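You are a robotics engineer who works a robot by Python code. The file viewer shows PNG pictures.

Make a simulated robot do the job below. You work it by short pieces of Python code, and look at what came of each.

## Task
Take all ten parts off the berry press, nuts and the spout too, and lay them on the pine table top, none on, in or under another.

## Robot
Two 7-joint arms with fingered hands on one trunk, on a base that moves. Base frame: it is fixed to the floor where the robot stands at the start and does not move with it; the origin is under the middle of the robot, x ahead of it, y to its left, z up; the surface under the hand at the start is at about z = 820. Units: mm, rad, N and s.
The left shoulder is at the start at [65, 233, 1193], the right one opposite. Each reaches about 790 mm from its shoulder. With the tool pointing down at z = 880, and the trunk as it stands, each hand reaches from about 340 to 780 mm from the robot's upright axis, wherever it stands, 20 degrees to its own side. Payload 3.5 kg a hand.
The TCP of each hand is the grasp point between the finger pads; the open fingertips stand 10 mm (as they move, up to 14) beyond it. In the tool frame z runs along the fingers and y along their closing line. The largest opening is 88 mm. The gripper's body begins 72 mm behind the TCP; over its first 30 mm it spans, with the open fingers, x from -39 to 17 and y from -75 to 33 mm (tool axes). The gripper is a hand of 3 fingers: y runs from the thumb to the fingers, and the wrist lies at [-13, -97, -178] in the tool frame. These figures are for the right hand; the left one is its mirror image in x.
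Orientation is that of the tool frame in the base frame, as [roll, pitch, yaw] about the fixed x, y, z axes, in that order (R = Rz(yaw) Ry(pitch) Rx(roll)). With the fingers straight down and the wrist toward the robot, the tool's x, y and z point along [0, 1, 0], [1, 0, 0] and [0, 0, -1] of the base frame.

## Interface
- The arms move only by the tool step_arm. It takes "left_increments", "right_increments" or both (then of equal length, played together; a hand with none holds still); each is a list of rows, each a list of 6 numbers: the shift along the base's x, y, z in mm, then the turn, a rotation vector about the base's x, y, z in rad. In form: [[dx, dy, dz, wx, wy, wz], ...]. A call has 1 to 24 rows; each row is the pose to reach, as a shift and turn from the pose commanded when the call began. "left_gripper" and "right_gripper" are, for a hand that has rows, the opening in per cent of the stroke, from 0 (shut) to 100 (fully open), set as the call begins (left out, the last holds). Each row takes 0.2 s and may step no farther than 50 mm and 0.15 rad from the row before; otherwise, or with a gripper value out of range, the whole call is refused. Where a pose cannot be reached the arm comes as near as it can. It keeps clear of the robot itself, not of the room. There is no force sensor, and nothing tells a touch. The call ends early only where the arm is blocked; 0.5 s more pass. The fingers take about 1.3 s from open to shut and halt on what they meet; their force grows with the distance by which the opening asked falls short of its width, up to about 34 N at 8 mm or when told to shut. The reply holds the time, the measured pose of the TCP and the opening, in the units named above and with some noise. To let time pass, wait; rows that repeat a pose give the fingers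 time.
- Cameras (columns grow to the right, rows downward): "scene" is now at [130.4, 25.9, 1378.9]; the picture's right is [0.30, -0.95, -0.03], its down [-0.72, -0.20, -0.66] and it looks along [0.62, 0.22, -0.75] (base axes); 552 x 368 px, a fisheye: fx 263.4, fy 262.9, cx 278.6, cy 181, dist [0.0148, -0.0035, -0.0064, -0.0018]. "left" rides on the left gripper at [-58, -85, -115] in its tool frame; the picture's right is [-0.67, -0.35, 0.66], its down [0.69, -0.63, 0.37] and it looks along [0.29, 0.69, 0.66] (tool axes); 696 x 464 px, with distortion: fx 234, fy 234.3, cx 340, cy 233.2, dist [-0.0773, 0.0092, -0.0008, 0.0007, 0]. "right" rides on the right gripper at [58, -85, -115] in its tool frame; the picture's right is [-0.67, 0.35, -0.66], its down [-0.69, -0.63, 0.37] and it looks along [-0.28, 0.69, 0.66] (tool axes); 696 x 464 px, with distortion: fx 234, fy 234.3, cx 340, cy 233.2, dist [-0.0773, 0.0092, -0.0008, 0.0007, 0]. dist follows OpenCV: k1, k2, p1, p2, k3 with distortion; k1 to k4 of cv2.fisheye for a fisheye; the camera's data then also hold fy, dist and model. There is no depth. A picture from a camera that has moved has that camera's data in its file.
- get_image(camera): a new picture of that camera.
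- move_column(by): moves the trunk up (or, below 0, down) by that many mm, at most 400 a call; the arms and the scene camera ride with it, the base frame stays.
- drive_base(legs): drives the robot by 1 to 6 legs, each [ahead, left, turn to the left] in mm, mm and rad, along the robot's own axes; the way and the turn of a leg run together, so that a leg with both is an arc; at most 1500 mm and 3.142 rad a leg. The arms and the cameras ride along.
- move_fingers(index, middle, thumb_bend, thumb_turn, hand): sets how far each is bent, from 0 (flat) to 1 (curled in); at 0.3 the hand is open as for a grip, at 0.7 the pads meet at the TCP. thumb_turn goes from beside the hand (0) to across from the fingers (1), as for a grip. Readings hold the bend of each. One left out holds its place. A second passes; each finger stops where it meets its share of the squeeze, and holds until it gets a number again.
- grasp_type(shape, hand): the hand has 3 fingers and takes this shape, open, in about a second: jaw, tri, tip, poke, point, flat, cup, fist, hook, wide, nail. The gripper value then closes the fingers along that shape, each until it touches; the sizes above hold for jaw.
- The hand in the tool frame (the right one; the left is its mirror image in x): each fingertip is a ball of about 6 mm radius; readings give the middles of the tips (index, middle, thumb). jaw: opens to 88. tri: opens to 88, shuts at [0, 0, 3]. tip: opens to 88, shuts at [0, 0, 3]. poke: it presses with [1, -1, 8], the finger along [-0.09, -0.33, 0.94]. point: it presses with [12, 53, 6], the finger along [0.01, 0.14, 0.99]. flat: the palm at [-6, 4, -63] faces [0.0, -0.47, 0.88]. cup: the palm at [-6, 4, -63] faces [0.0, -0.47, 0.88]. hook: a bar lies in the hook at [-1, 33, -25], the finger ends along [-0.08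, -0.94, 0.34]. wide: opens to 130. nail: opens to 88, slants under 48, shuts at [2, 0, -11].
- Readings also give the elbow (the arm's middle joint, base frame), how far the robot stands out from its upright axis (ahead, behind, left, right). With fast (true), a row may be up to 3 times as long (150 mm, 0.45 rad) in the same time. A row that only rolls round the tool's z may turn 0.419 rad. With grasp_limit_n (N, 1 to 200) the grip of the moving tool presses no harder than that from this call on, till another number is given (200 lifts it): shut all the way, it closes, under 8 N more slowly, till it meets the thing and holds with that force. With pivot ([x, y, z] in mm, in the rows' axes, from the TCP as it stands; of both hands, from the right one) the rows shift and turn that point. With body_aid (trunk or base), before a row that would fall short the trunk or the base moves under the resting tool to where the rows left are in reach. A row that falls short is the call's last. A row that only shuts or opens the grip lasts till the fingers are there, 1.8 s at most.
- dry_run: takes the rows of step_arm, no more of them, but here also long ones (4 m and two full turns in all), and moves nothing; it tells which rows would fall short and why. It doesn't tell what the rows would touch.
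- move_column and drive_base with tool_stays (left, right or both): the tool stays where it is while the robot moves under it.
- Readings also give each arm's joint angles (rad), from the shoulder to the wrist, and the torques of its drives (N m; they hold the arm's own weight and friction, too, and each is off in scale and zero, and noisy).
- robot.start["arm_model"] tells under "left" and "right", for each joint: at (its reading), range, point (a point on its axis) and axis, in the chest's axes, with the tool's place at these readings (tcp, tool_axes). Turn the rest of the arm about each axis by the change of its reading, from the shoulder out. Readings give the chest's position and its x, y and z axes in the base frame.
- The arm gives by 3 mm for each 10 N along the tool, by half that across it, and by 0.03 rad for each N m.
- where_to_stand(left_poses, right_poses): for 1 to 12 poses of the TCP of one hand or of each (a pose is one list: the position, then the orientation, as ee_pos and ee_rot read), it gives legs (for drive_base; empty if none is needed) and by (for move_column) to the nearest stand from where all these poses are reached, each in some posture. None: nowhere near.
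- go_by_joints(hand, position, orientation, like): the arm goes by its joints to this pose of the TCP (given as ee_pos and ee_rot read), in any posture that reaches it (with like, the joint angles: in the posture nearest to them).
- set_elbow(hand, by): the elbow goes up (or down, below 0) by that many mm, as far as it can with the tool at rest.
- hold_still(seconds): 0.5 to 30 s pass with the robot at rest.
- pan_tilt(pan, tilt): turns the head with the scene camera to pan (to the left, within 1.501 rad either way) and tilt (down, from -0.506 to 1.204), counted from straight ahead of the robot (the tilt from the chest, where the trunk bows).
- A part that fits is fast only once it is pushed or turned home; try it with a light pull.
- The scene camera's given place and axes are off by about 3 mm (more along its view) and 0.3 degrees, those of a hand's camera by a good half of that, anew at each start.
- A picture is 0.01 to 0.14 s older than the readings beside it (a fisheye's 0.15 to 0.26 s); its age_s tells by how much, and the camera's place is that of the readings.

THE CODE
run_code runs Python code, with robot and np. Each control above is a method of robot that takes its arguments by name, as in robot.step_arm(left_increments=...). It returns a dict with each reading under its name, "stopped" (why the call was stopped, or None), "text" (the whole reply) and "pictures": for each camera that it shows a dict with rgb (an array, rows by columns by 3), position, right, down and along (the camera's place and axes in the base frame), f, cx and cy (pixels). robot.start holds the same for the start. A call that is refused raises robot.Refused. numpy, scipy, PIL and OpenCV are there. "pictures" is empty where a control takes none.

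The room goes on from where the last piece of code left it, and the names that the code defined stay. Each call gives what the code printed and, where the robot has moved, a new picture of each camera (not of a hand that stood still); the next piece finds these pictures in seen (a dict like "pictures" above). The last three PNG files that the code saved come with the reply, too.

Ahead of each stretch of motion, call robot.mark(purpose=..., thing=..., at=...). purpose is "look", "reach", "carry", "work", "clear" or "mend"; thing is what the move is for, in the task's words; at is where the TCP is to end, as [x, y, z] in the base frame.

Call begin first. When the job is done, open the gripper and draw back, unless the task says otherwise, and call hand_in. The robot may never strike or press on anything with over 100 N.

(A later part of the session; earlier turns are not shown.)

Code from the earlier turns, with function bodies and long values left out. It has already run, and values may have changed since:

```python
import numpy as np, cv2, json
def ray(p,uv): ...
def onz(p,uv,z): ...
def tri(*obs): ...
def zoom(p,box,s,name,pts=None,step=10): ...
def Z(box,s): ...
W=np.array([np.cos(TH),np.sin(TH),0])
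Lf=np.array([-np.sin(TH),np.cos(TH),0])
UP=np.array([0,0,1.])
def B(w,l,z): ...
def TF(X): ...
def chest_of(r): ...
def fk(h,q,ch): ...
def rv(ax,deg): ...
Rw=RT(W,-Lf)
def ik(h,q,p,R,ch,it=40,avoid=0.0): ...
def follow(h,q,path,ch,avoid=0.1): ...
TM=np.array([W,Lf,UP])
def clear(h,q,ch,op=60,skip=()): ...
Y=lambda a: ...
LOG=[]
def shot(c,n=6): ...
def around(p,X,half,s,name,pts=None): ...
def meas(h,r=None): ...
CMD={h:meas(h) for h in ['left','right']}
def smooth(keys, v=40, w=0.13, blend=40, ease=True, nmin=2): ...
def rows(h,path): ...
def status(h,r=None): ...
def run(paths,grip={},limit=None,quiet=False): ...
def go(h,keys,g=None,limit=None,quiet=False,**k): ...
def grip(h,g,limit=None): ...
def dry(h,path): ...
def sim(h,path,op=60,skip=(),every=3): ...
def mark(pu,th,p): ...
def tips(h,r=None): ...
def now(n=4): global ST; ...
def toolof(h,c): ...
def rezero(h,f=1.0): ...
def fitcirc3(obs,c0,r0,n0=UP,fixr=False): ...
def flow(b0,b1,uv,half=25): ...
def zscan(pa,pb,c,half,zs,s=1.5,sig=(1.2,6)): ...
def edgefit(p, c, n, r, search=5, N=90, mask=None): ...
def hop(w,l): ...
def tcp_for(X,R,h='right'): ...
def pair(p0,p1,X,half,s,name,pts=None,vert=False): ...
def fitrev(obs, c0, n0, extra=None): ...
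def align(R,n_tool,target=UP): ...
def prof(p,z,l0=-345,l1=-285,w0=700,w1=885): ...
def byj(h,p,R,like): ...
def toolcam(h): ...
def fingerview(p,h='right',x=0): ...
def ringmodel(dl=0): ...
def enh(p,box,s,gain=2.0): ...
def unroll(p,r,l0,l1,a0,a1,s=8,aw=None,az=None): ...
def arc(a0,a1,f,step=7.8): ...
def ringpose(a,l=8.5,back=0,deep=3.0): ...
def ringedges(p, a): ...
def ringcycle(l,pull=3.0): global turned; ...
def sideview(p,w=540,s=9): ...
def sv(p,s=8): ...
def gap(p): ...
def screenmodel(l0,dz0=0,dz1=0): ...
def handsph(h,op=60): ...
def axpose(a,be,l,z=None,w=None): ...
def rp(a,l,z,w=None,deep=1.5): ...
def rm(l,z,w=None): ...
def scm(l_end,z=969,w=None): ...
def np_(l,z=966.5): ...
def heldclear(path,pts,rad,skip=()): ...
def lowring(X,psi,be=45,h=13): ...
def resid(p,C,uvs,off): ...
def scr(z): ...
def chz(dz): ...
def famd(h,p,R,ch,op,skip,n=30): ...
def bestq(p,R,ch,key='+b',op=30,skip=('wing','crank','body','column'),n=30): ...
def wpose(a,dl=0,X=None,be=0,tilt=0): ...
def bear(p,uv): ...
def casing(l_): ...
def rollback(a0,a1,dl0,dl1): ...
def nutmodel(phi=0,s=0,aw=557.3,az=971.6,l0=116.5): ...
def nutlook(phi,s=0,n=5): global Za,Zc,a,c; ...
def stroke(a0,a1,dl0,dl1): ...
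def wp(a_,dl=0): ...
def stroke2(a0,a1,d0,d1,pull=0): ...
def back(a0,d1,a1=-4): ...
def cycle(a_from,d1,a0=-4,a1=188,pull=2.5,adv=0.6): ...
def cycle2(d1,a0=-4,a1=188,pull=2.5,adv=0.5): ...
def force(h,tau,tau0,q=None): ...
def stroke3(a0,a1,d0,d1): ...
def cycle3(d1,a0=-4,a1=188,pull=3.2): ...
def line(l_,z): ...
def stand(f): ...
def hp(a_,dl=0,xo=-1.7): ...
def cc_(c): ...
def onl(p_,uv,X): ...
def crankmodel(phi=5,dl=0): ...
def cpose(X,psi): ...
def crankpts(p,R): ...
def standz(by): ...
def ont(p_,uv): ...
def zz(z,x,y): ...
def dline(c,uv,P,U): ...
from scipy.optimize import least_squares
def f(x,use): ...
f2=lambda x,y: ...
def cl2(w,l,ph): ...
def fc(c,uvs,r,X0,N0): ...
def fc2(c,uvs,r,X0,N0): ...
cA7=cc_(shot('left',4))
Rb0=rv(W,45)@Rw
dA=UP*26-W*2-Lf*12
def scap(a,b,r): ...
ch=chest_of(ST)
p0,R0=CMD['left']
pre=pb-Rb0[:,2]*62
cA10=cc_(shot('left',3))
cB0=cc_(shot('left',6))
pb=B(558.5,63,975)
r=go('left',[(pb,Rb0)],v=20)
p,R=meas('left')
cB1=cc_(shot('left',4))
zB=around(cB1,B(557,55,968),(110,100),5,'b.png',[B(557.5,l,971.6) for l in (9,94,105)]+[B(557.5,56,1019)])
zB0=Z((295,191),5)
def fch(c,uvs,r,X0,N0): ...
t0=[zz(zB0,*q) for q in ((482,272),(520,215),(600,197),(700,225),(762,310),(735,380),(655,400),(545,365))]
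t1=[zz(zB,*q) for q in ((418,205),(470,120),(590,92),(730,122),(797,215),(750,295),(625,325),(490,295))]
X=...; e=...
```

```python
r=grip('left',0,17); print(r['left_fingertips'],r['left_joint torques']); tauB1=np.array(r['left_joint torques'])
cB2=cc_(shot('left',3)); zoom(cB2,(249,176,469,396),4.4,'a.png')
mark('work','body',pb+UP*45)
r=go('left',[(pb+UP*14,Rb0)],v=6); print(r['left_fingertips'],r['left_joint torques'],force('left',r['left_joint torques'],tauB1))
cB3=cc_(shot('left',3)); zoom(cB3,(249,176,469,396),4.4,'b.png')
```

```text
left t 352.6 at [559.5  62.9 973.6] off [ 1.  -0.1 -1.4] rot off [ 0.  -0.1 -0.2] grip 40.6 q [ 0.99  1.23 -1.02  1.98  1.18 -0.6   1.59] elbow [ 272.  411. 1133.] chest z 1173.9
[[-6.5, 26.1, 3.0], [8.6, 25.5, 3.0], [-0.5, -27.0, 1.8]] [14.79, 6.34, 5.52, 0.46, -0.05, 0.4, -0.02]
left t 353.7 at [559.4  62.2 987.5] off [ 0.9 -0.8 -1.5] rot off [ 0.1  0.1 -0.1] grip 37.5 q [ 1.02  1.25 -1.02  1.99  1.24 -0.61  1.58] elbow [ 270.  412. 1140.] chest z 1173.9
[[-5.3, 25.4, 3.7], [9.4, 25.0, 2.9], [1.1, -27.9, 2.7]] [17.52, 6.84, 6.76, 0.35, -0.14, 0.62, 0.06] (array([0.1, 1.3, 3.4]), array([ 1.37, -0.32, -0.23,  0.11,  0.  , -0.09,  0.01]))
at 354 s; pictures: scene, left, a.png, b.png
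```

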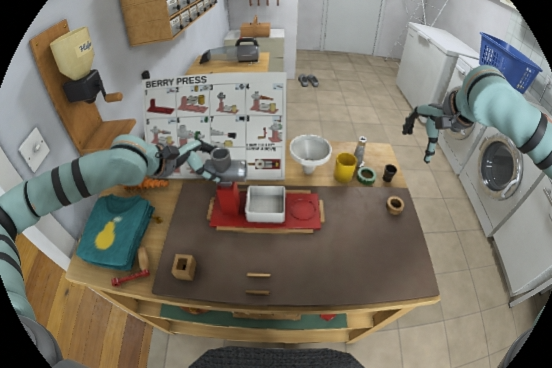

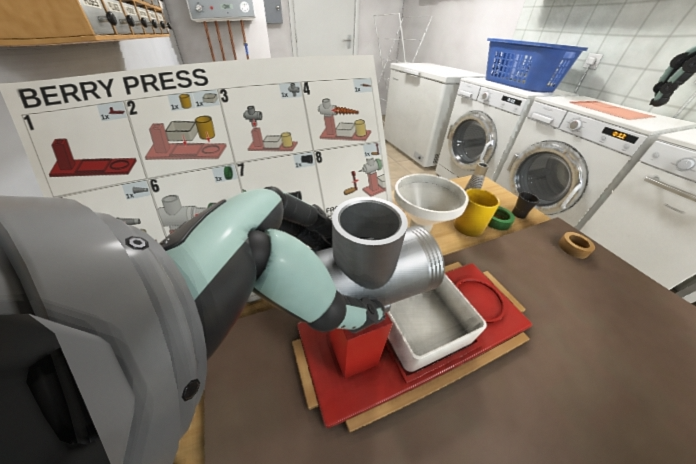

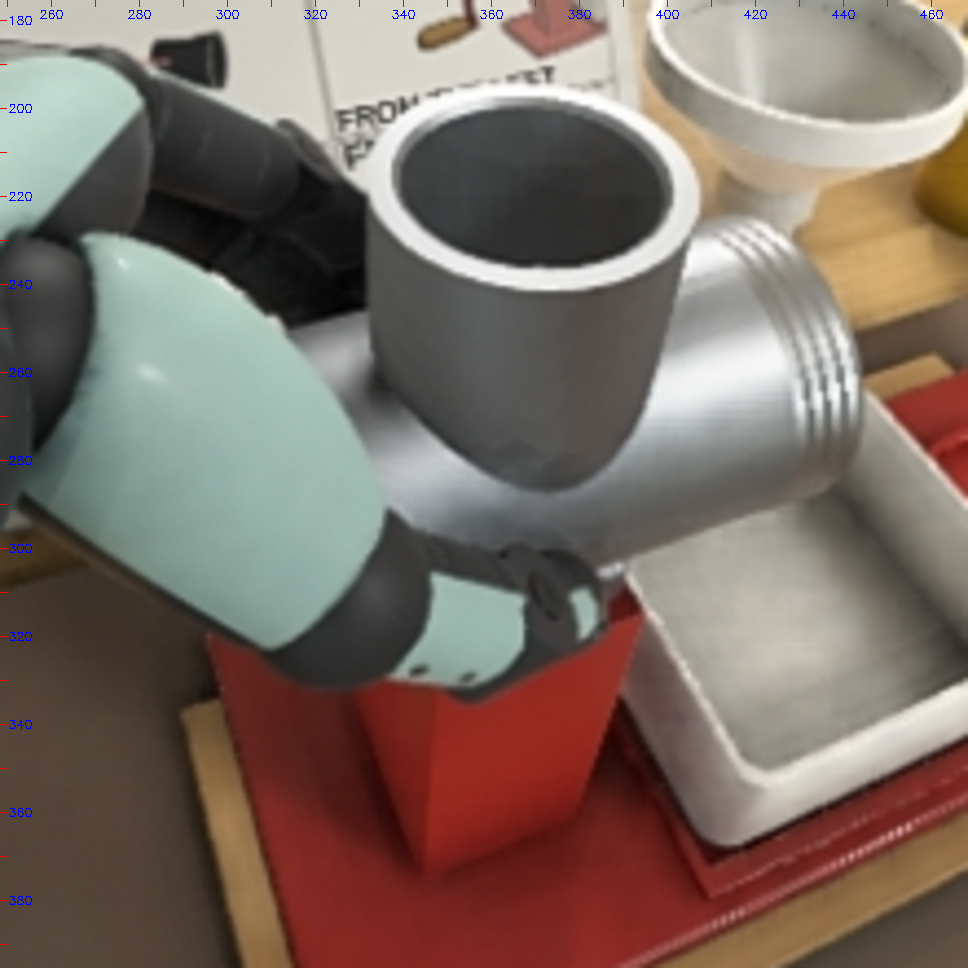

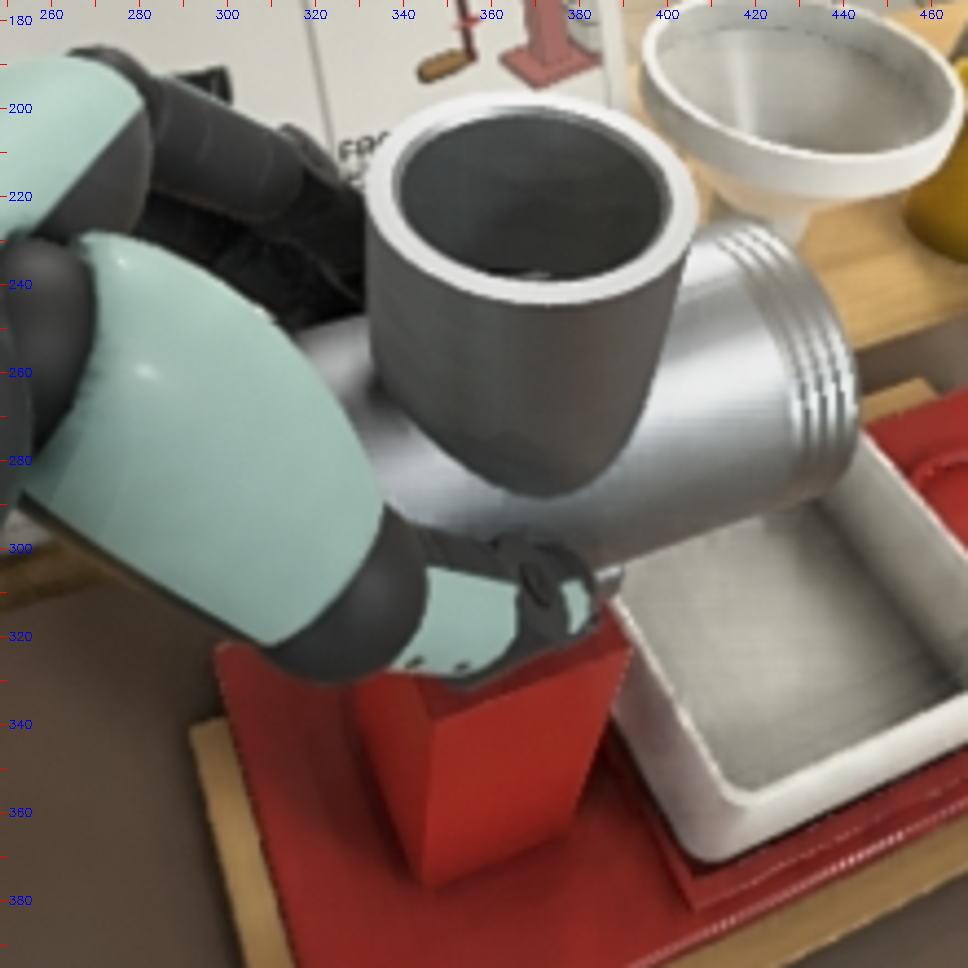

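```python
r=go('left',[(pb+UP*46,Rb0)],v=12); print(r['left_fingertips'],r['left_joint torques'],force('left',r['left_joint torques'],tauB1))
cB4=cc_(shot('left',3)); zoom(cB4,(249,176,469,396),4.4,'b.png')
cs=shot('scene',10); zs=around(cs,B(557,56,985),(40,36),12,'s_zoom.png')
```

```text
left t 355.1 at [ 559.5   63.4 1018.8] off [ 1.   0.4 -2.2] rot off [ 0.1  0.1 -0.1] grip 36.8 q [ 1.09  1.28 -1.01  2.01  1.33 -0.66  1.58] elbow [ 273.  414. 1159.] chest z 1173.9
[[-5.3, 25.4, 3.7], [9.4, 25.0, 2.9], [0.9, -28.2, 2.2]] [17.13, 6.05, 6.44, 0.01, -0.07, 0.86, 0.07] (array([ 2.1, -1.4,  2.2]), array([ 0.84, -0.08, -0.46, -0.21,  0.08, -0.02, -0.01]))
s_zoom.png box (182, 134, 262, 206) scale 12
at 355 s; pictures: scene, left, b.png, s_zoom.png
```

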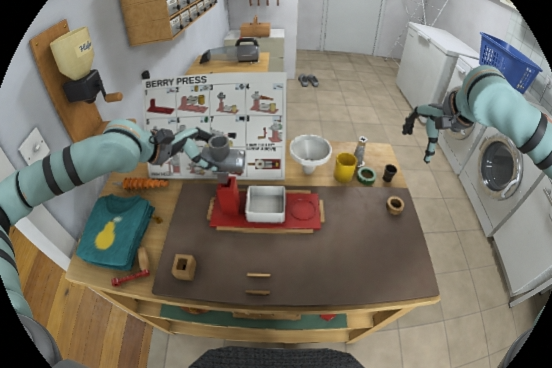

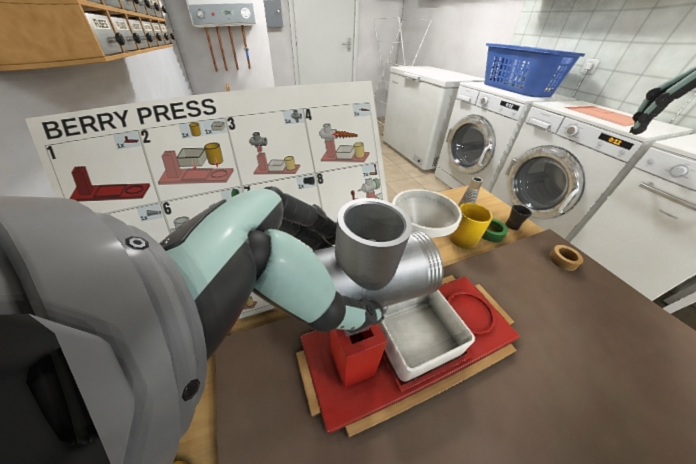

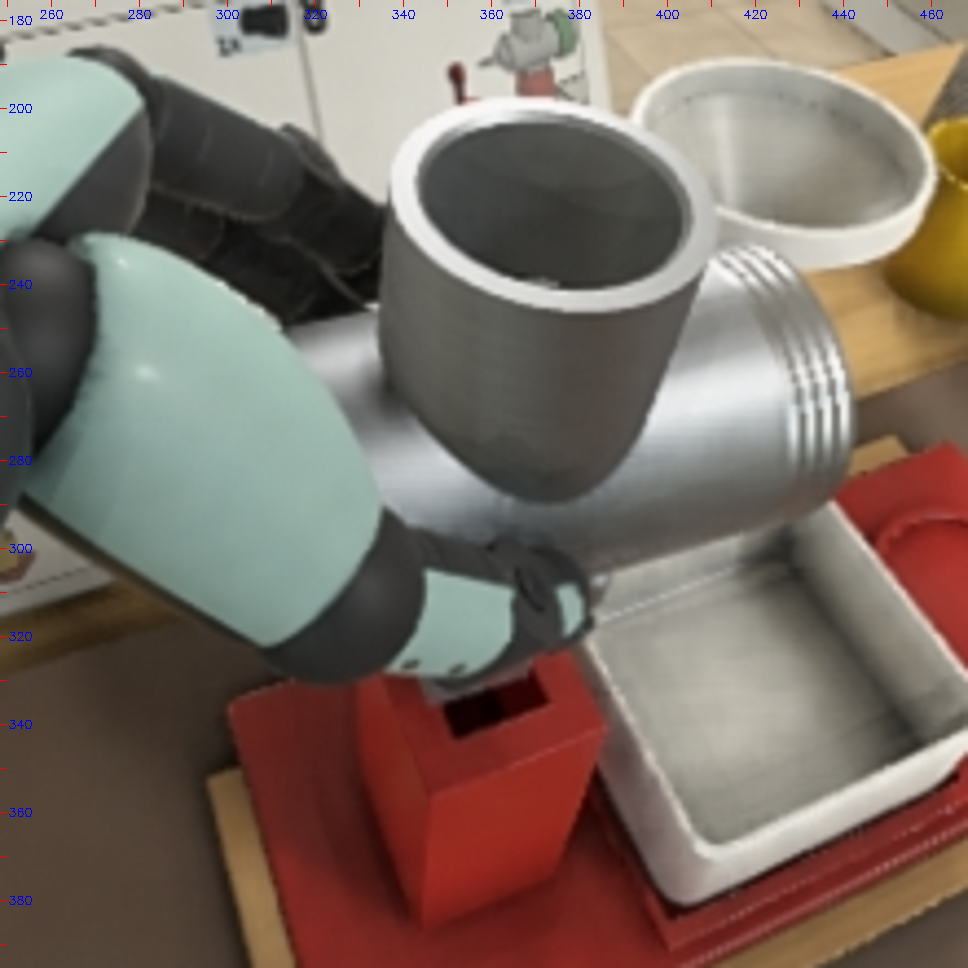

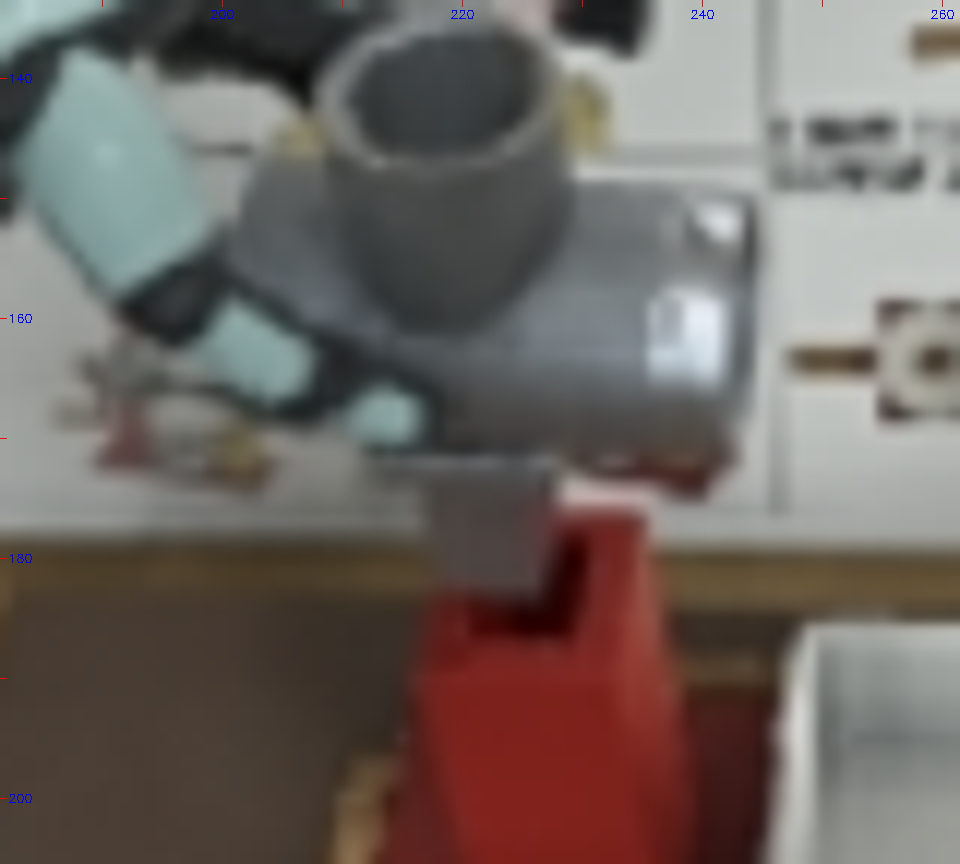

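```python
z44=Z((249,176),4.4)
def onw(c,uv,w):
    d=TM@ray(c,uv); o=TF(c['position']); return (o+d*(w-o[0])/d[0]).round(1)
print('peg low edge',[onw(cs,zz(zs,*q),547) for q in ((437,598),(545,598))],'socket front',[TF(onz(cs,zz(zs,*q),943)) for q in ((465,636),(575,636),(590,535))])
print('peg low edge L',[onw(cB4,zz(z44,*q),547) for q in ((432,703),(533,675))],'socket',[TF(onz(cB4,zz(z44,*q),943)) for q in ((458,738),(550,700))])
def fcN(c,uvs,r,X0,N0,prior=0.0):
    U=np.cross(N0,[0.3,0.5,0.8]); U/=np.linalg.norm(U); V=np.cross(N0,U)
    def f(x):
        N=N0+x[3]*U+x[4]*V; N=N/np.linalg.norm(N); Xc=X0+x[:3]; out=[]
        dist=np.linalg.norm(Xc-c['position'])
        for uv in uvs:
            d=ray(c,uv); t=((Xc-c['position'])@N)/(d@N); out.append((np.linalg.norm(c['position']+t*d-Xc)-r)*150/dist)
        return out+[prior*x[3],prior*x[4]]
    s=least_squares(f,np.zeros(5)); N=N0+s.x[3]*U+s.x[4]*V
    return X0+s.x[:3],N/np.linalg.norm(N),np.round(s.fun,1)
t4=[zz(z44,*q) for q in ((390,185),(430,120),(530,98),(650,130),(717,215),(690,280),(590,311),(460,275))]
t2=[zz(z44,*q) for q in ((367,185),(415,110),(520,85),(635,108),(700,190),(660,262),(555,292),(430,262))]
for c,t,z in ((cB2,t2,1019),(cB4,t4,1064)):
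    X,N,res=fcN(c,t,20,B(558,53,z),UP); print(TF(X),(TM@N).round(3),res)
```

```text
peg low edge [array([547. ,  68.7, 954.1]), array([547. ,  48.3, 954.7])] socket front [array([547.6,  65.3, 943. ]), array([548.2,  44.5, 943. ]), array([573.5,  45.4, 943. ])]
peg low edge L [array([547. ,  69.7, 956.6]), array([547. ,  49.2, 952.3])] socket [array([544.3,  65.2, 943. ]), array([544.8,  45.6, 943. ])]
[ 558.    52.1 1018.4] [0.017 0.019 1.   ] [ 0.1  0.1 -0.3  0.3 -0.2  0.1  0.2 -0.2  0.  -0. ]
[ 559.    51.6 1061.2] [-0.022 -0.065  0.998] [ 0.1  0.  -0.2  0.2 -0.2  0.   0.2 -0.2 -0.   0. ]
at 355 s; pictures: none, as the robot has not moved
```

```python
p,R=meas('left'); Xt,Nt,_=fcN(cB4,t4,20,B(558,53,1064),UP)
axl=Lf-Nt*(Nt@Lf); axl/=np.linalg.norm(axl); C0=Xt-Nt*47.4
bodyp=np.array([C0-axl*43+Nt*s*20+np.cross(axl,Nt)*t*20 for s,t in ((1,0),(-1,0),(0,1),(0,-1))]+[C0-Nt*55,C0+Nt*30,C0+axl*30]); bodyr=np.array([4,4,4,4,13,25,24])
body_t=(bodyp-p)@R; print('axis point in tool',(R.T@(C0-p)).round(1),'mouth',(R.T@(C0-axl*43-p)).round(1))
yawB=-36; Rb1=rv(UP,yawB)@rv(W,130.5)@Rw
mouth_t=R.T@(C0-axl*43-p); pf=B(578,249,819.5)-Rb1@mouth_t; print(TF(pf),(TM@Rb1@R.T@axl).round(3))
keys=[(B(560,105,1024),rv(UP,-5)@rv(W,58)@Rw),(B(568,185,985),rv(UP,yawB*.7)@rv(W,108)@Rw),(pf+UP*62,Rb1),(pf+UP*24,Rb1)]
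path=smooth([CMD['left']]+keys,v=30,w=0.115,blend=30); print(len(path))
Q,E=follow('left',np.array(ST['left_joint angles']),path,ch); print([clear('left',q,ch,48,('body',))[0][0] for q in Q],np.abs(np.diff(Q,axis=0)).max().round(2),Q[-1].round(2)); print([h[:2] for h in heldclear(path,body_t,bodyr,('body',))])
dry('left',path)
```

```text
axis point in tool [-2.7  0.6  9.7] mouth [-31.1   0.7  41.9]
[575.3 246.5 871.6] [0.007 0.014 1.   ]
17
[63, 66, 66, 66, 65, 65, 64, 64, 63, 63, 63, 64, 65, 68, 68, 49, 41] 0.16 [ 1.05  1.31 -1.31  2.    0.61 -1.11  0.92]
[(5, 'column'), (14, 'column'), (32, 'column'), (26, 'column'), (24, 'column'), (31, 'column'), (33, 'column'), (40, 'column'), (47, 'column'), (58, 'column'), (69, 'column'), (78, 'column'), (65, 'nut'), (53, 'nut'), (29, 'shirt'), (21, 'mat'), (15, 'mat')]
every row is in reach
left
at 355 s; pictures: scene
```

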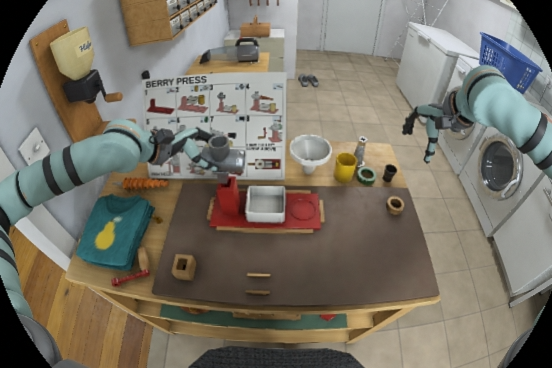

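```python
mark('carry','body',pf)
r=run({'left':path}); print(r['left_fingertips'])
cB5=cc_(shot('left',6)); zB=around(cB5,B(578,249,885),(110,110),4.6,'b.png')
cs=shot('scene',10); zs=around(cs,B(578,249,865),(36,36),13,'s_zoom.png')
```

```text
left t 359.6 at [576.9 245.7 892.7] off [ 1.6 -0.8 -2.9] rot off [-0.1  0.3  0.3] grip 36.7 q [ 1.05  1.31 -1.31  2.    0.62 -1.12  0.92] elbow [ 263.  422. 1150.] chest z 1173.5
[[-6.2, 25.2, 3.9], [9.4, 25.0, 2.9], [-0.2, -27.1, 3.2]]
b.png box (254, 163, 474, 383) scale 4.6
s_zoom.png box (125, 159, 197, 231) scale 13
at 360 s; pictures: scene, left, b.png, s_zoom.png
```

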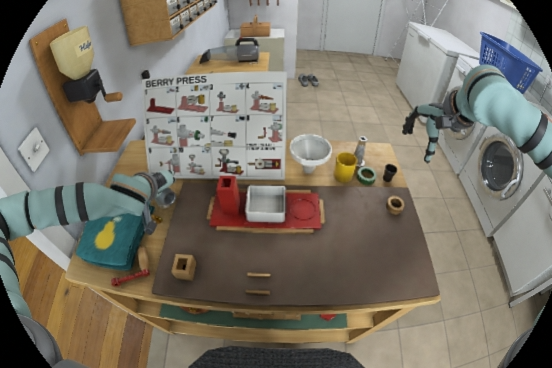

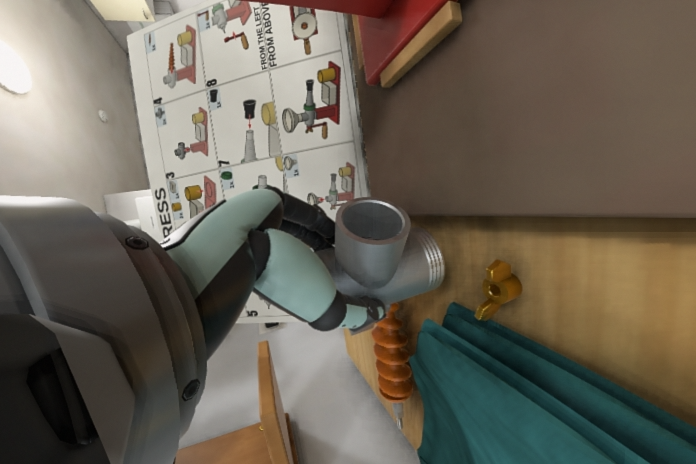

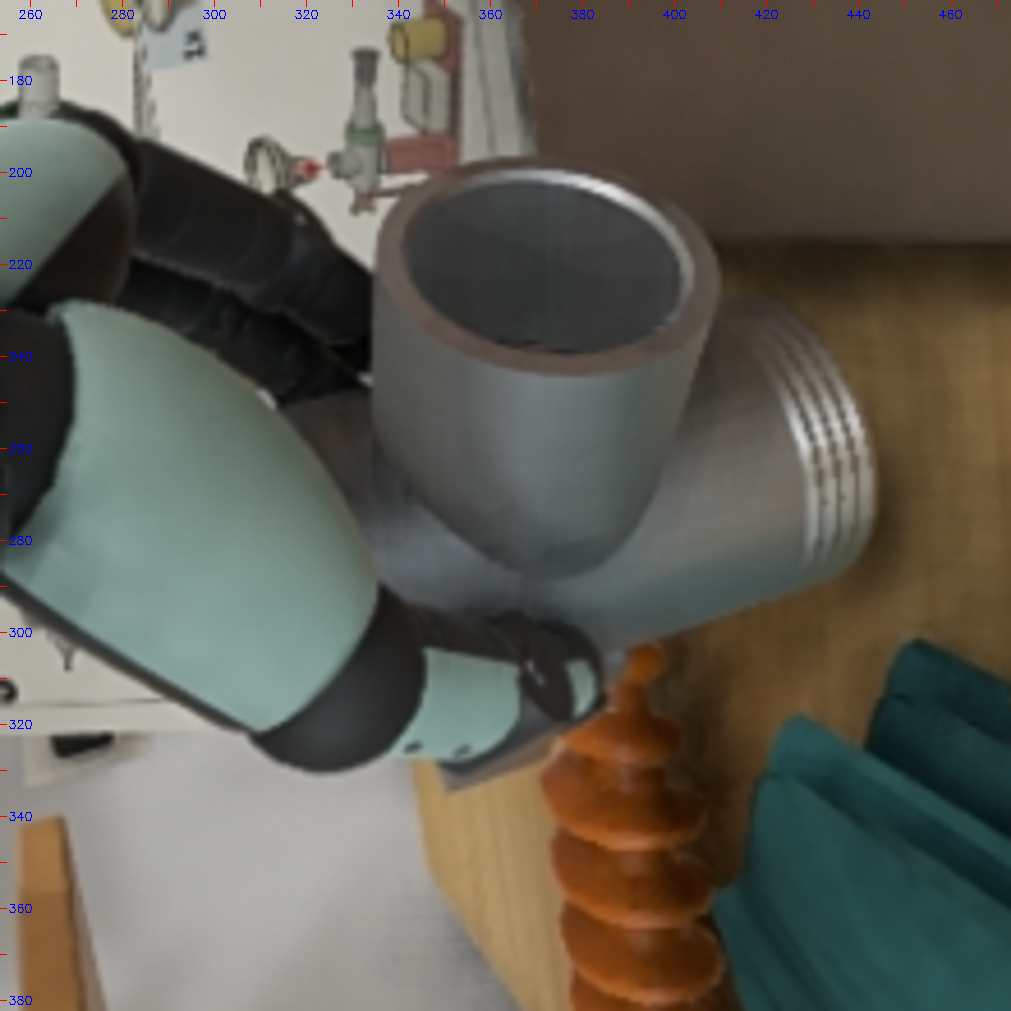

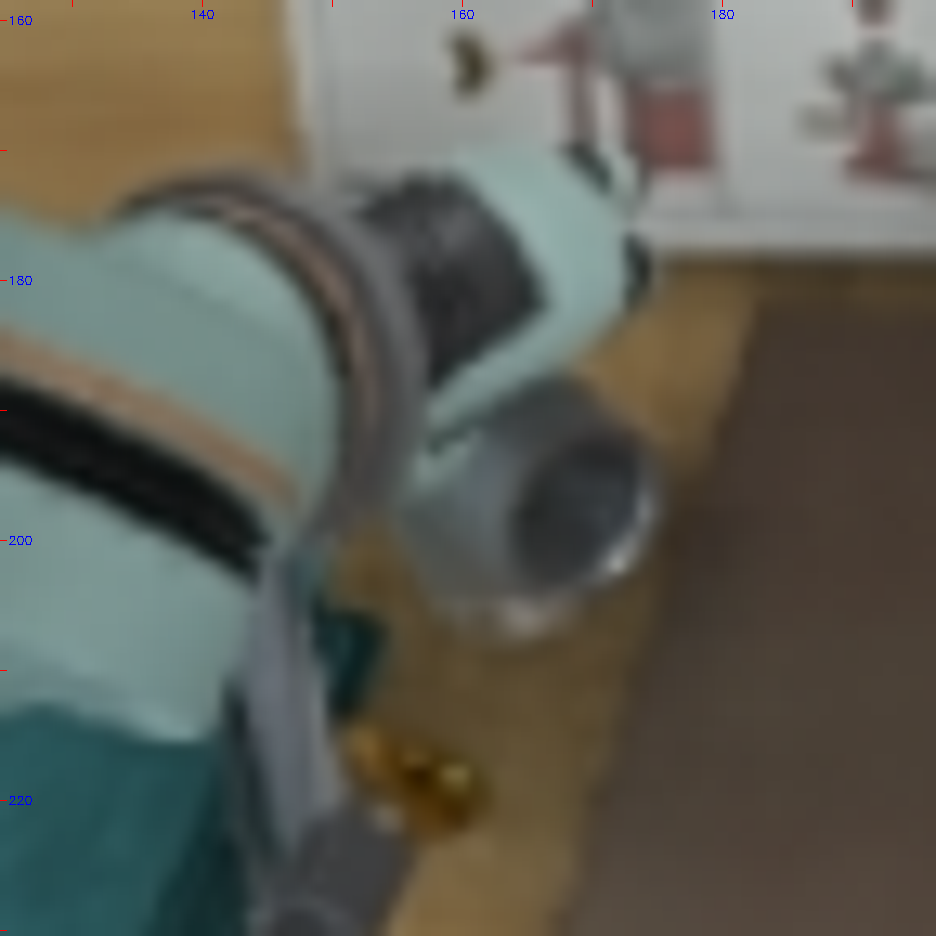

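```python
p,R=meas('left')
t5=[zz(zB,*q) for q in ((375,260),(420,185),(530,157),(655,190),(720,280),(685,345),(570,377),(440,345))]
Rrel=R@meas('left',LOG[-3] if False else ST)[1].T
N0=Rb1@(Rb0.T@UP); X5,N5,res=fcN(cB5,t5,20,B(552,212,885),N0); print(TF(X5),(TM@N5).round(3),res)
# barrel silhouette: near side edge and far side edge, mouth rim
edge=[zz(zB,*q) for q in ((625,648),(700,620),(800,587),(290,405),(365,390),(725,300))]
rim=[zz(zB,*q) for q in ((785,308),(830,350),(862,415),(876,490),(865,545),(840,574))]
def fb(x):
    P=B(x[0],x[1],x[2]); U=UP+x[3]*W+x[4]*Lf; U/=np.linalg.norm(U)
    out=[abs(dline(cB5,uv,P,U))-x[5] for uv in edge]
    for uv in rim:
        d=ray(cB5,uv); t=((P-cB5['position'])@U)/(d@U); out.append((np.linalg.norm(cB5['position']+t*d-P)-x[5])*0.5)
    D=X5-P; D=D-U*(D@U); out.append((np.linalg.norm(D)-47.4)*0.5); out.append((U@N5)*20)
    return out
s=least_squares(fb,[579,248,841,0,0,23]); print(s.x.round(3),np.round(s.fun,1))
```

```text
[551.5 210.5 887.9] [-0.584 -0.808  0.079] [ 0.1 -0.1  0.1 -0.  -0.   0.1 -0.1  0.  -0.  -0. ]
[5.75421e+02 2.47213e+02 8.39520e+02 6.30000e-02 5.00000e-02 2.26590e+01] [ 0.1 -0.2 -0.   0.2 -0.2  0.  -0.1  0.  -0.   0.1  0.   0.1 -0.   0. ]
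at 360 s; pictures: none, as the robot has not moved
```

```python
U=UP+s.x[3]*W+s.x[4]*Lf; U/=np.linalg.norm(U); ax=np.cross(U,UP); Rc=rv(ax,np.degrees(np.arcsin(np.linalg.norm(ax))))
Rb2=Rc@Rb1; m_rel=Rc@(B(*s.x[:3])-p); pf=B(578.5,249.5,819.5)-m_rel; off=p-CMD['left'][0]; print(TF(pf),TF(off))
pf_c=pf+UP*1.5-W*1.0
r=go('left',[(pf_c+UP*9,Rb2),(pf_c,Rb2)],v=6,w=0.04,blend=4); print(r['left_fingertips'],r['left_joint torques'])
cB6=cc_(shot('left',6)); zoom(cB6,(254,163,474,383),4.6,'b.png')
```

```text
[576.7 245.4 872.5] [ 1.6 -0.8 -2.9]
left t 361.0 at [575.6 244.6 874. ] off [-0.1 -0.8 -0. ] rot off [ 0.  -0.1 -0. ] grip 36.7 q [ 0.98  1.25 -1.31  1.99  0.44 -1.17  1.  ] elbow [ 263.  417. 1129.] chest z 1173.6
[[-4.9, 25.5, 3.2], [9.4, 25.0, 2.9], [1.0, -26.8, 2.0]] [12.13, 5.22, 3.96, 0.77, -0.06, 0.19, 0.03]
at 361 s; pictures: scene, left, b.png
```

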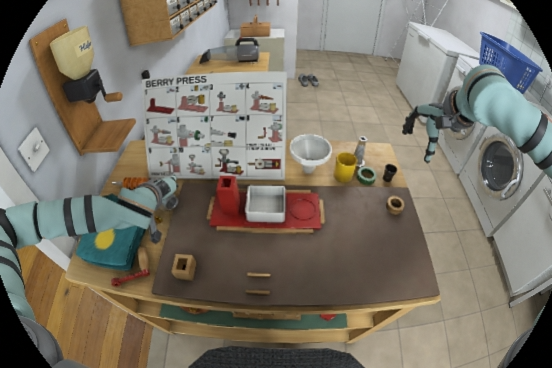

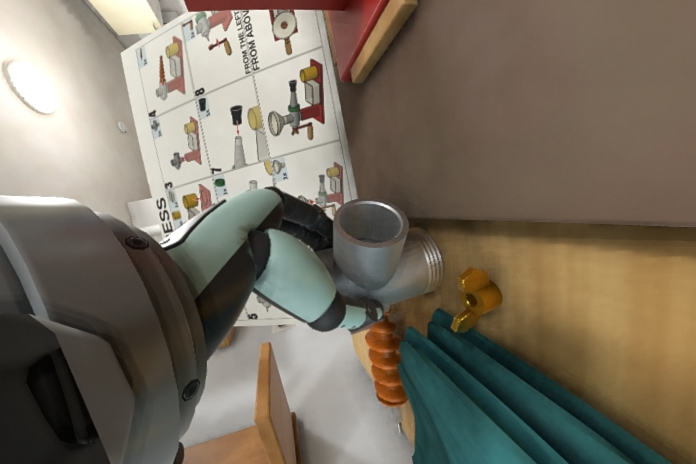

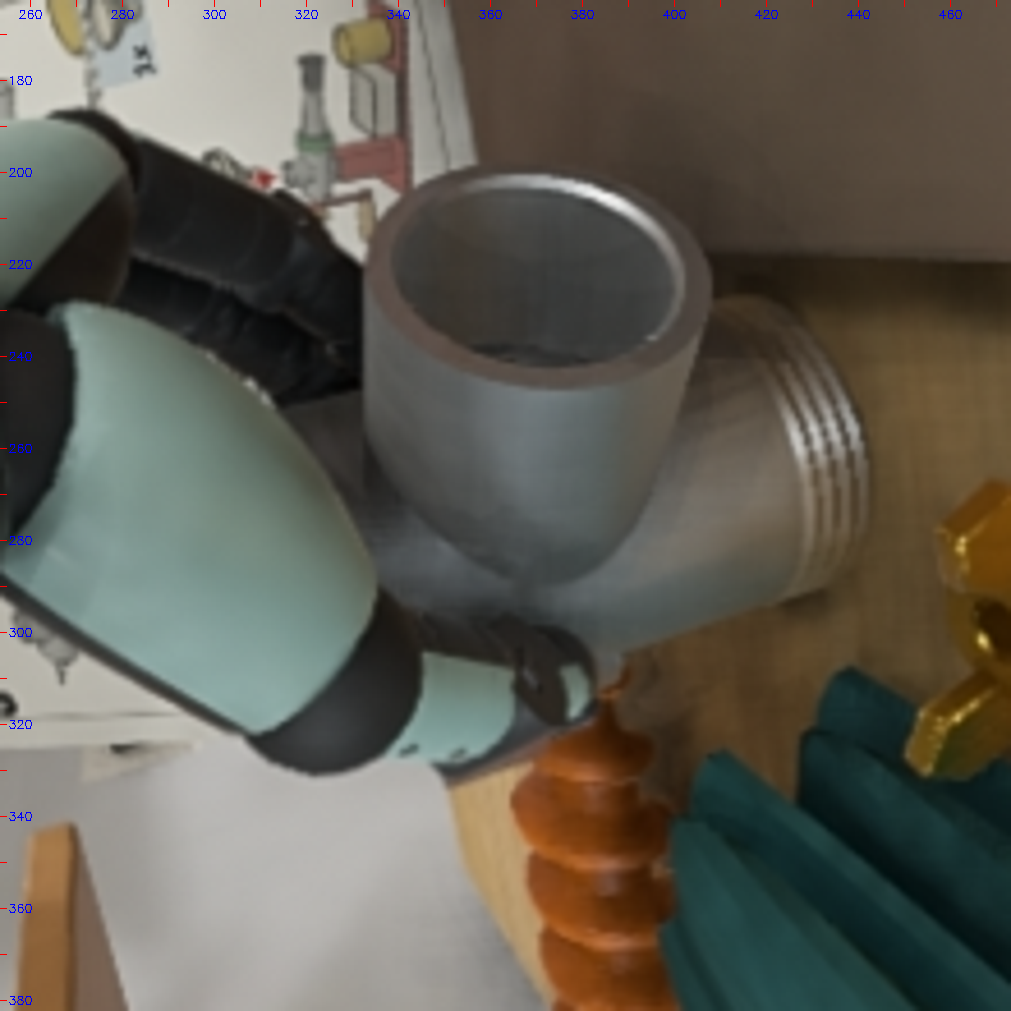

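```python
pclr=pf_c-Rb2[:,2]*70
mark('clear','body',pclr)
r=grip('left',72); print(r['left_fingertips'])
cB7=cc_(shot('left',4)); zoom(cB7,(254,163,474,383),4.6,'b.png')
```

```text
left t 362.4 at [576.3 244.5 873.4] off [ 0.6 -0.9 -0.6] rot off [ 0.  -0.  -0.1] grip 64.8 q [ 0.98  1.25 -1.31  1.99  0.44 -1.17  1.  ] elbow [ 262.  417. 1125.] chest z 1173.5
[[-5.5, 37.4, 4.4], [8.4, 36.5, 3.6], [-0.1, -38.7, 2.1]]
at 362 s; pictures: scene, left, b.png
```

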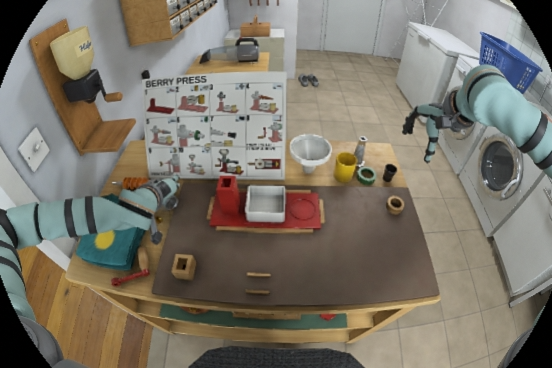

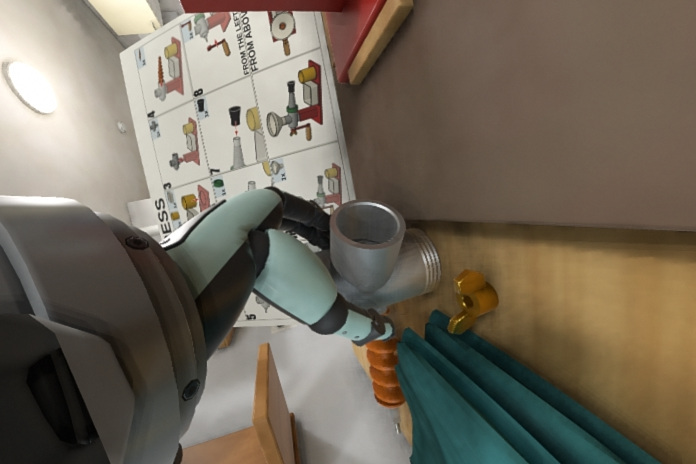

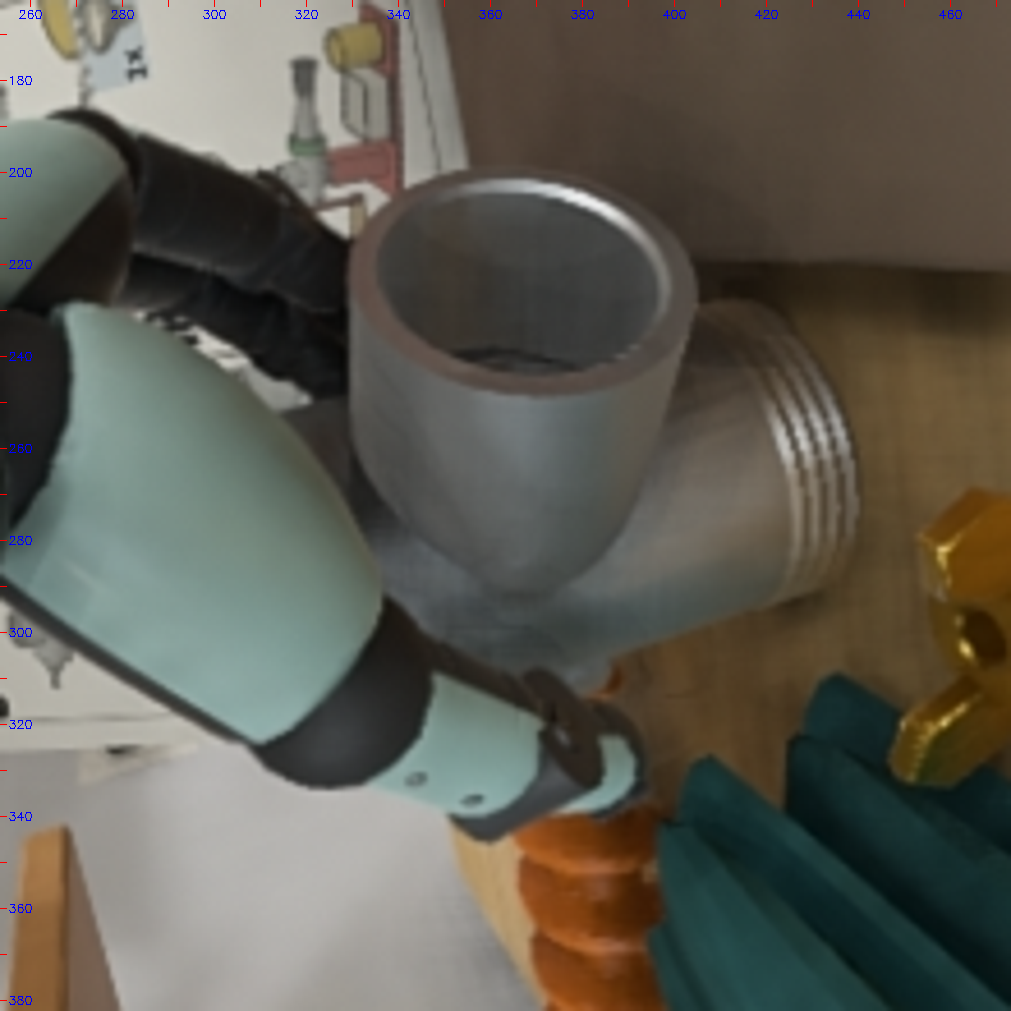

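```python
ch=chest_of(ST); qr=np.array(ST['right_joint angles']); p_,R_,Ps,As=fk('right',qr,ch)
print('shoulder',TF(Ps[1]),'upper',np.linalg.norm(Ps[3]-Ps[1]).round(),'fore',np.linalg.norm(Ps[5]-Ps[3]).round())
for dw,dl in ((0,0),(30,0),(30,-100)):
    c2_=(ch[0]+W*dw+Lf*dl,ch[1])
    for w in (775,790):
      for yaw in (0,15):
        q,e=ik('right',[1.0,0.6,-0.8,0.8,1.5,-1.2,1.0],B(w,-392,850),Y(yaw),c2_,60); print(dw,dl,w,yaw,q.round(2),round(e,3))
cR=shot('right',8); zR=around(cR,B(760,-340,840),(75,70),7,'b.png')
cs=shot('scene',10); zs=around(cs,B(760,-320,840),(50,36),11,'s_zoom.png')
zT=around(cs,B(560,-33,870),(30,26),16,'a.png')
```

```text
shoulder [ 100.5 -308.4 1180.5] upper 303.0 fore 287.0
0 0 775 0 [ 1.28  0.56 -1.11  0.38  1.59 -0.81  0.27] 0.099
0 0 775 15 [ 1.33  0.43 -0.77  0.03  1.71 -0.9  -0.41] 0.155
0 0 790 0 [ 1.27  0.52 -1.09  0.33  1.57 -0.82  0.24] 0.185
0 0 790 15 [ 1.21  0.61 -1.05  0.47  1.8  -0.88 -0.1 ] 0.234
30 0 775 0 [ 1.17  0.64 -0.82  0.62  1.28 -0.92  0.42] 0.0
30 0 775 15 [ 1.22  0.57 -0.68  0.37  1.53 -0.93 -0.18] 0.0
30 0 790 0 [ 1.31  0.49 -0.89  0.22  1.48 -0.82  0.12] 0.006
30 0 790 15 [ 1.31  0.51 -1.02  0.18  1.93 -0.88 -0.33] 0.106
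30 -100 775 0 [ 1.21  0.53 -0.93  0.73  1.14 -0.98  0.76] 0.0
30 -100 775 15 [ 1.2   0.52 -0.83  0.64  1.34 -0.93  0.25] 0.0
30 -100 790 0 [ 1.28  0.44 -0.91  0.5   1.18 -0.91  0.6 ] 0.0
30 -100 790 15 [ 1.33  0.37 -0.76  0.26  1.43 -0.86 -0.04] 0.0
b.png box (229, 167, 379, 307) scale 7
s_zoom.png box (312, 122, 412, 194) scale 11
a.png box (235, 176, 295, 228) scale 16
at 362 s; pictures: b.png, s_zoom.png, a.png
```

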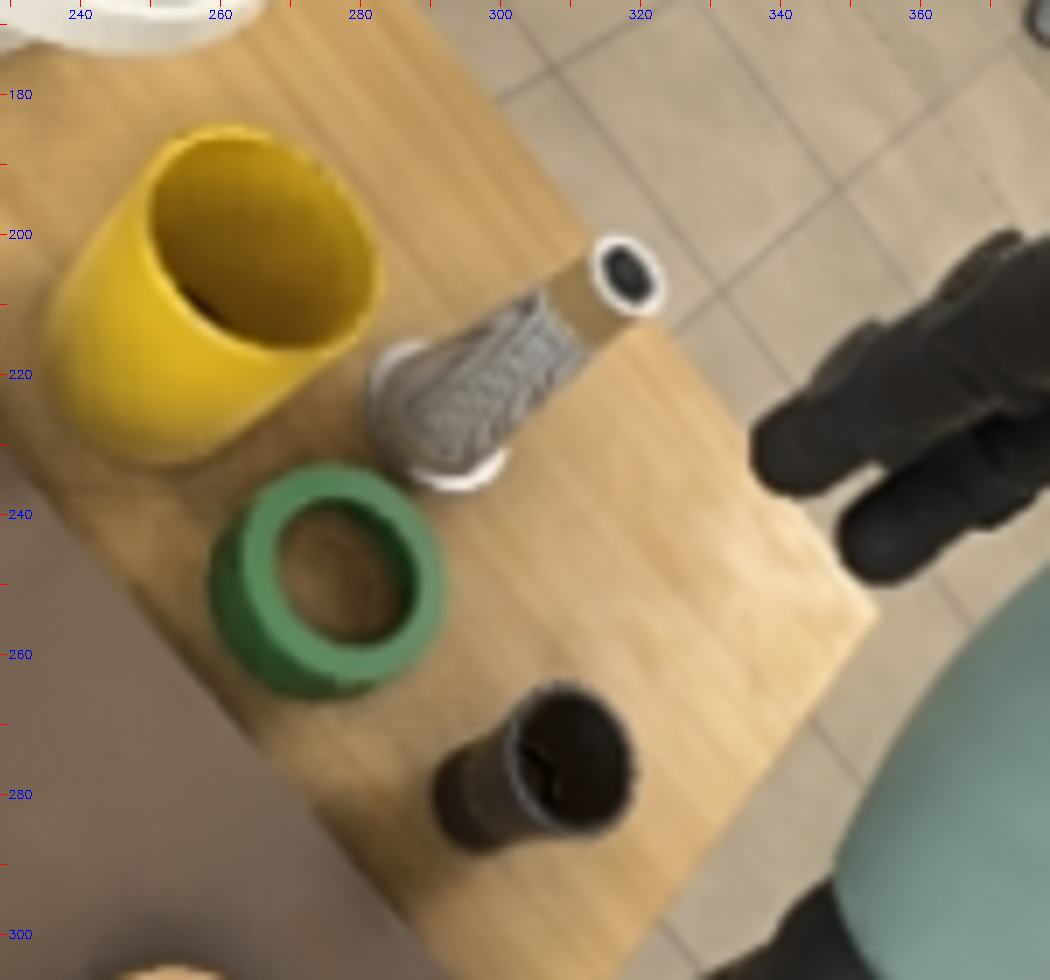

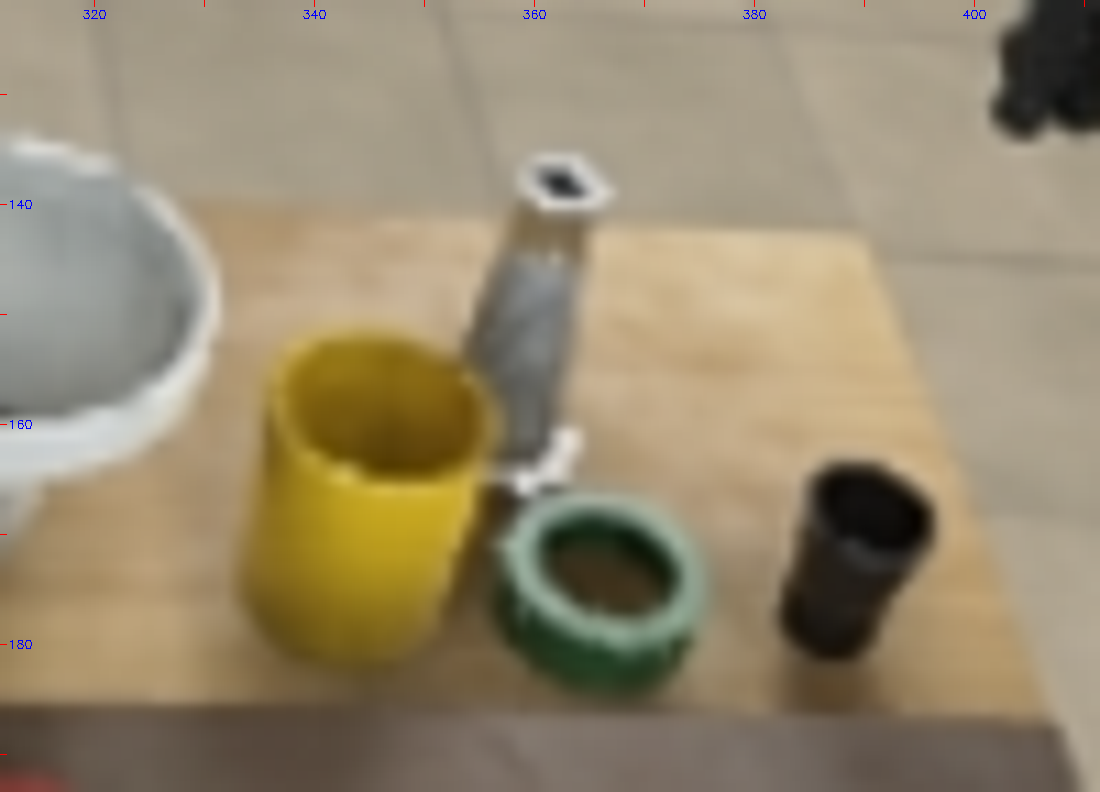

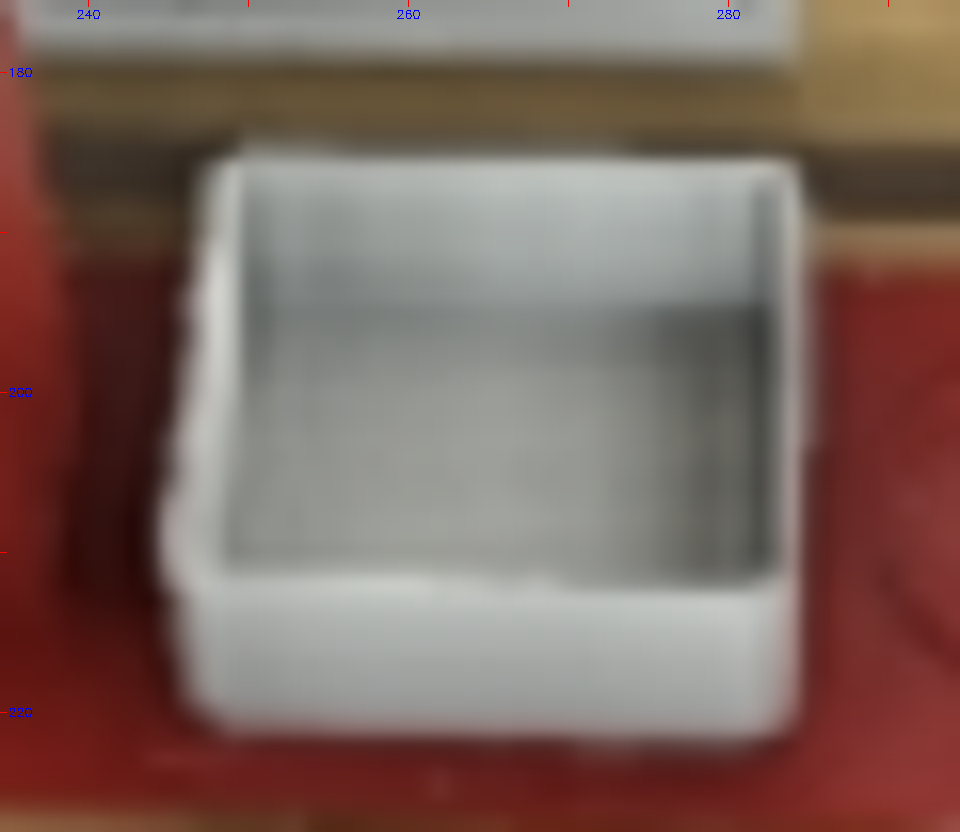

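```python
for nm,a,b in (('spout top',(570,758),(868,513)),('screen top',(628,275),(565,183)),('table corner',(878,612),(866,236)),('ring top',(345,573),(603,567))):
    X,e=tri((cR,zz(zR,*a)),(cs,zz(zs,*b))); print(nm,TF(X),e)
print('table edges',[TF(onz(cR,zz(zR,*q),819.5)) for q in ((878,612),(622,975),(430,50))],[TF(onz(cs,zz(zs,*q),819.5)) for q in ((866,236),(1045,700),(300,205))])
print('screen base',[TF(onz(cR,zz(zR,*q),821)) for q in ((368,385),(410,340),(503,455),(460,490))])
for z in (868,872): print('spout rim',z,[TF(onz(cR,zz(zR,*q),z)) for q in ((565,682),(635,770),(575,835),(508,750))])
# tray rim from the left camera's earlier close views
zA7=Z((195,146),3.4); zA6=Z((255,146),4.5); zB1=Z((249,176),5)
for z in (883,887): print('tray',z,[TF(onz(cs,zz(zT,*q),z)) for q in ((205,158),(800,158),(160,580),(800,592))])
cRf=cR; zR2=around(cR,B(560,-33,865),(80,70),6,'b.png',[B(w,l,z) for w in (520,600) for l in (11,-76.5) for z in (887,845)])
zL=around(cA7,B(560,-33,865),(70,70),7,'a.png',[B(w,l,z) for w in (520,600) for l in (11,-76.5) for z in (887,845)])
```

```text
spout top [ 699.3 -391.4  861.4] [0.4, 0.2]
screen top [ 768.1 -306.3  913.6] [0.4, 0.2]
table corner [ 859.9 -448.9  827.6] [0.3, 0.2]
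ring top [ 701.1 -321.7  835.3] [0.6, 0.4]
table edges [array([ 867.7, -452.4,  819.5]), array([ 696.2, -454.7,  819.5]), array([ 861.3, -212.5,  819.5])] [array([ 871.2, -454.5,  819.5]), array([ 671.1, -452.3,  819.5]), array([ 872.4, -263.2,  819.5])]
screen base [array([ 755.1, -287.2,  821. ]), array([ 777.5, -283.9,  821. ]), array([ 778. , -326.8,  821. ]), array([ 757.3, -326.3,  821. ])]
spout rim 868 [array([ 707.3, -376. ,  868. ]), array([ 706.8, -404.7,  868. ]), array([ 680.7, -403.4,  868. ]), array([ 681.6, -377. ,  868. ])]
spout rim 872 [array([ 704.3, -375.1,  872. ]), array([ 703.8, -403.4,  872. ]), array([ 678. , -402.1,  872. ]), array([ 678.8, -376.1,  872. ])]
tray 883 [array([603.8,  15.2, 883. ]), array([606.2, -77.8, 883. ]), array([522.7,  13.7, 883. ]), array([523.4, -78.6, 883. ])]
tray 887 [array([600.3,  14.5, 887. ]), array([602.7, -77.8, 887. ]), array([519.9,  13. , 887. ]), array([520.5, -78.5, 887. ])]
b.png box (0, 45, 144, 185) scale 6
a.png box (283, 274, 423, 414) scale 7
at 362 s; pictures: b.png, a.png
```

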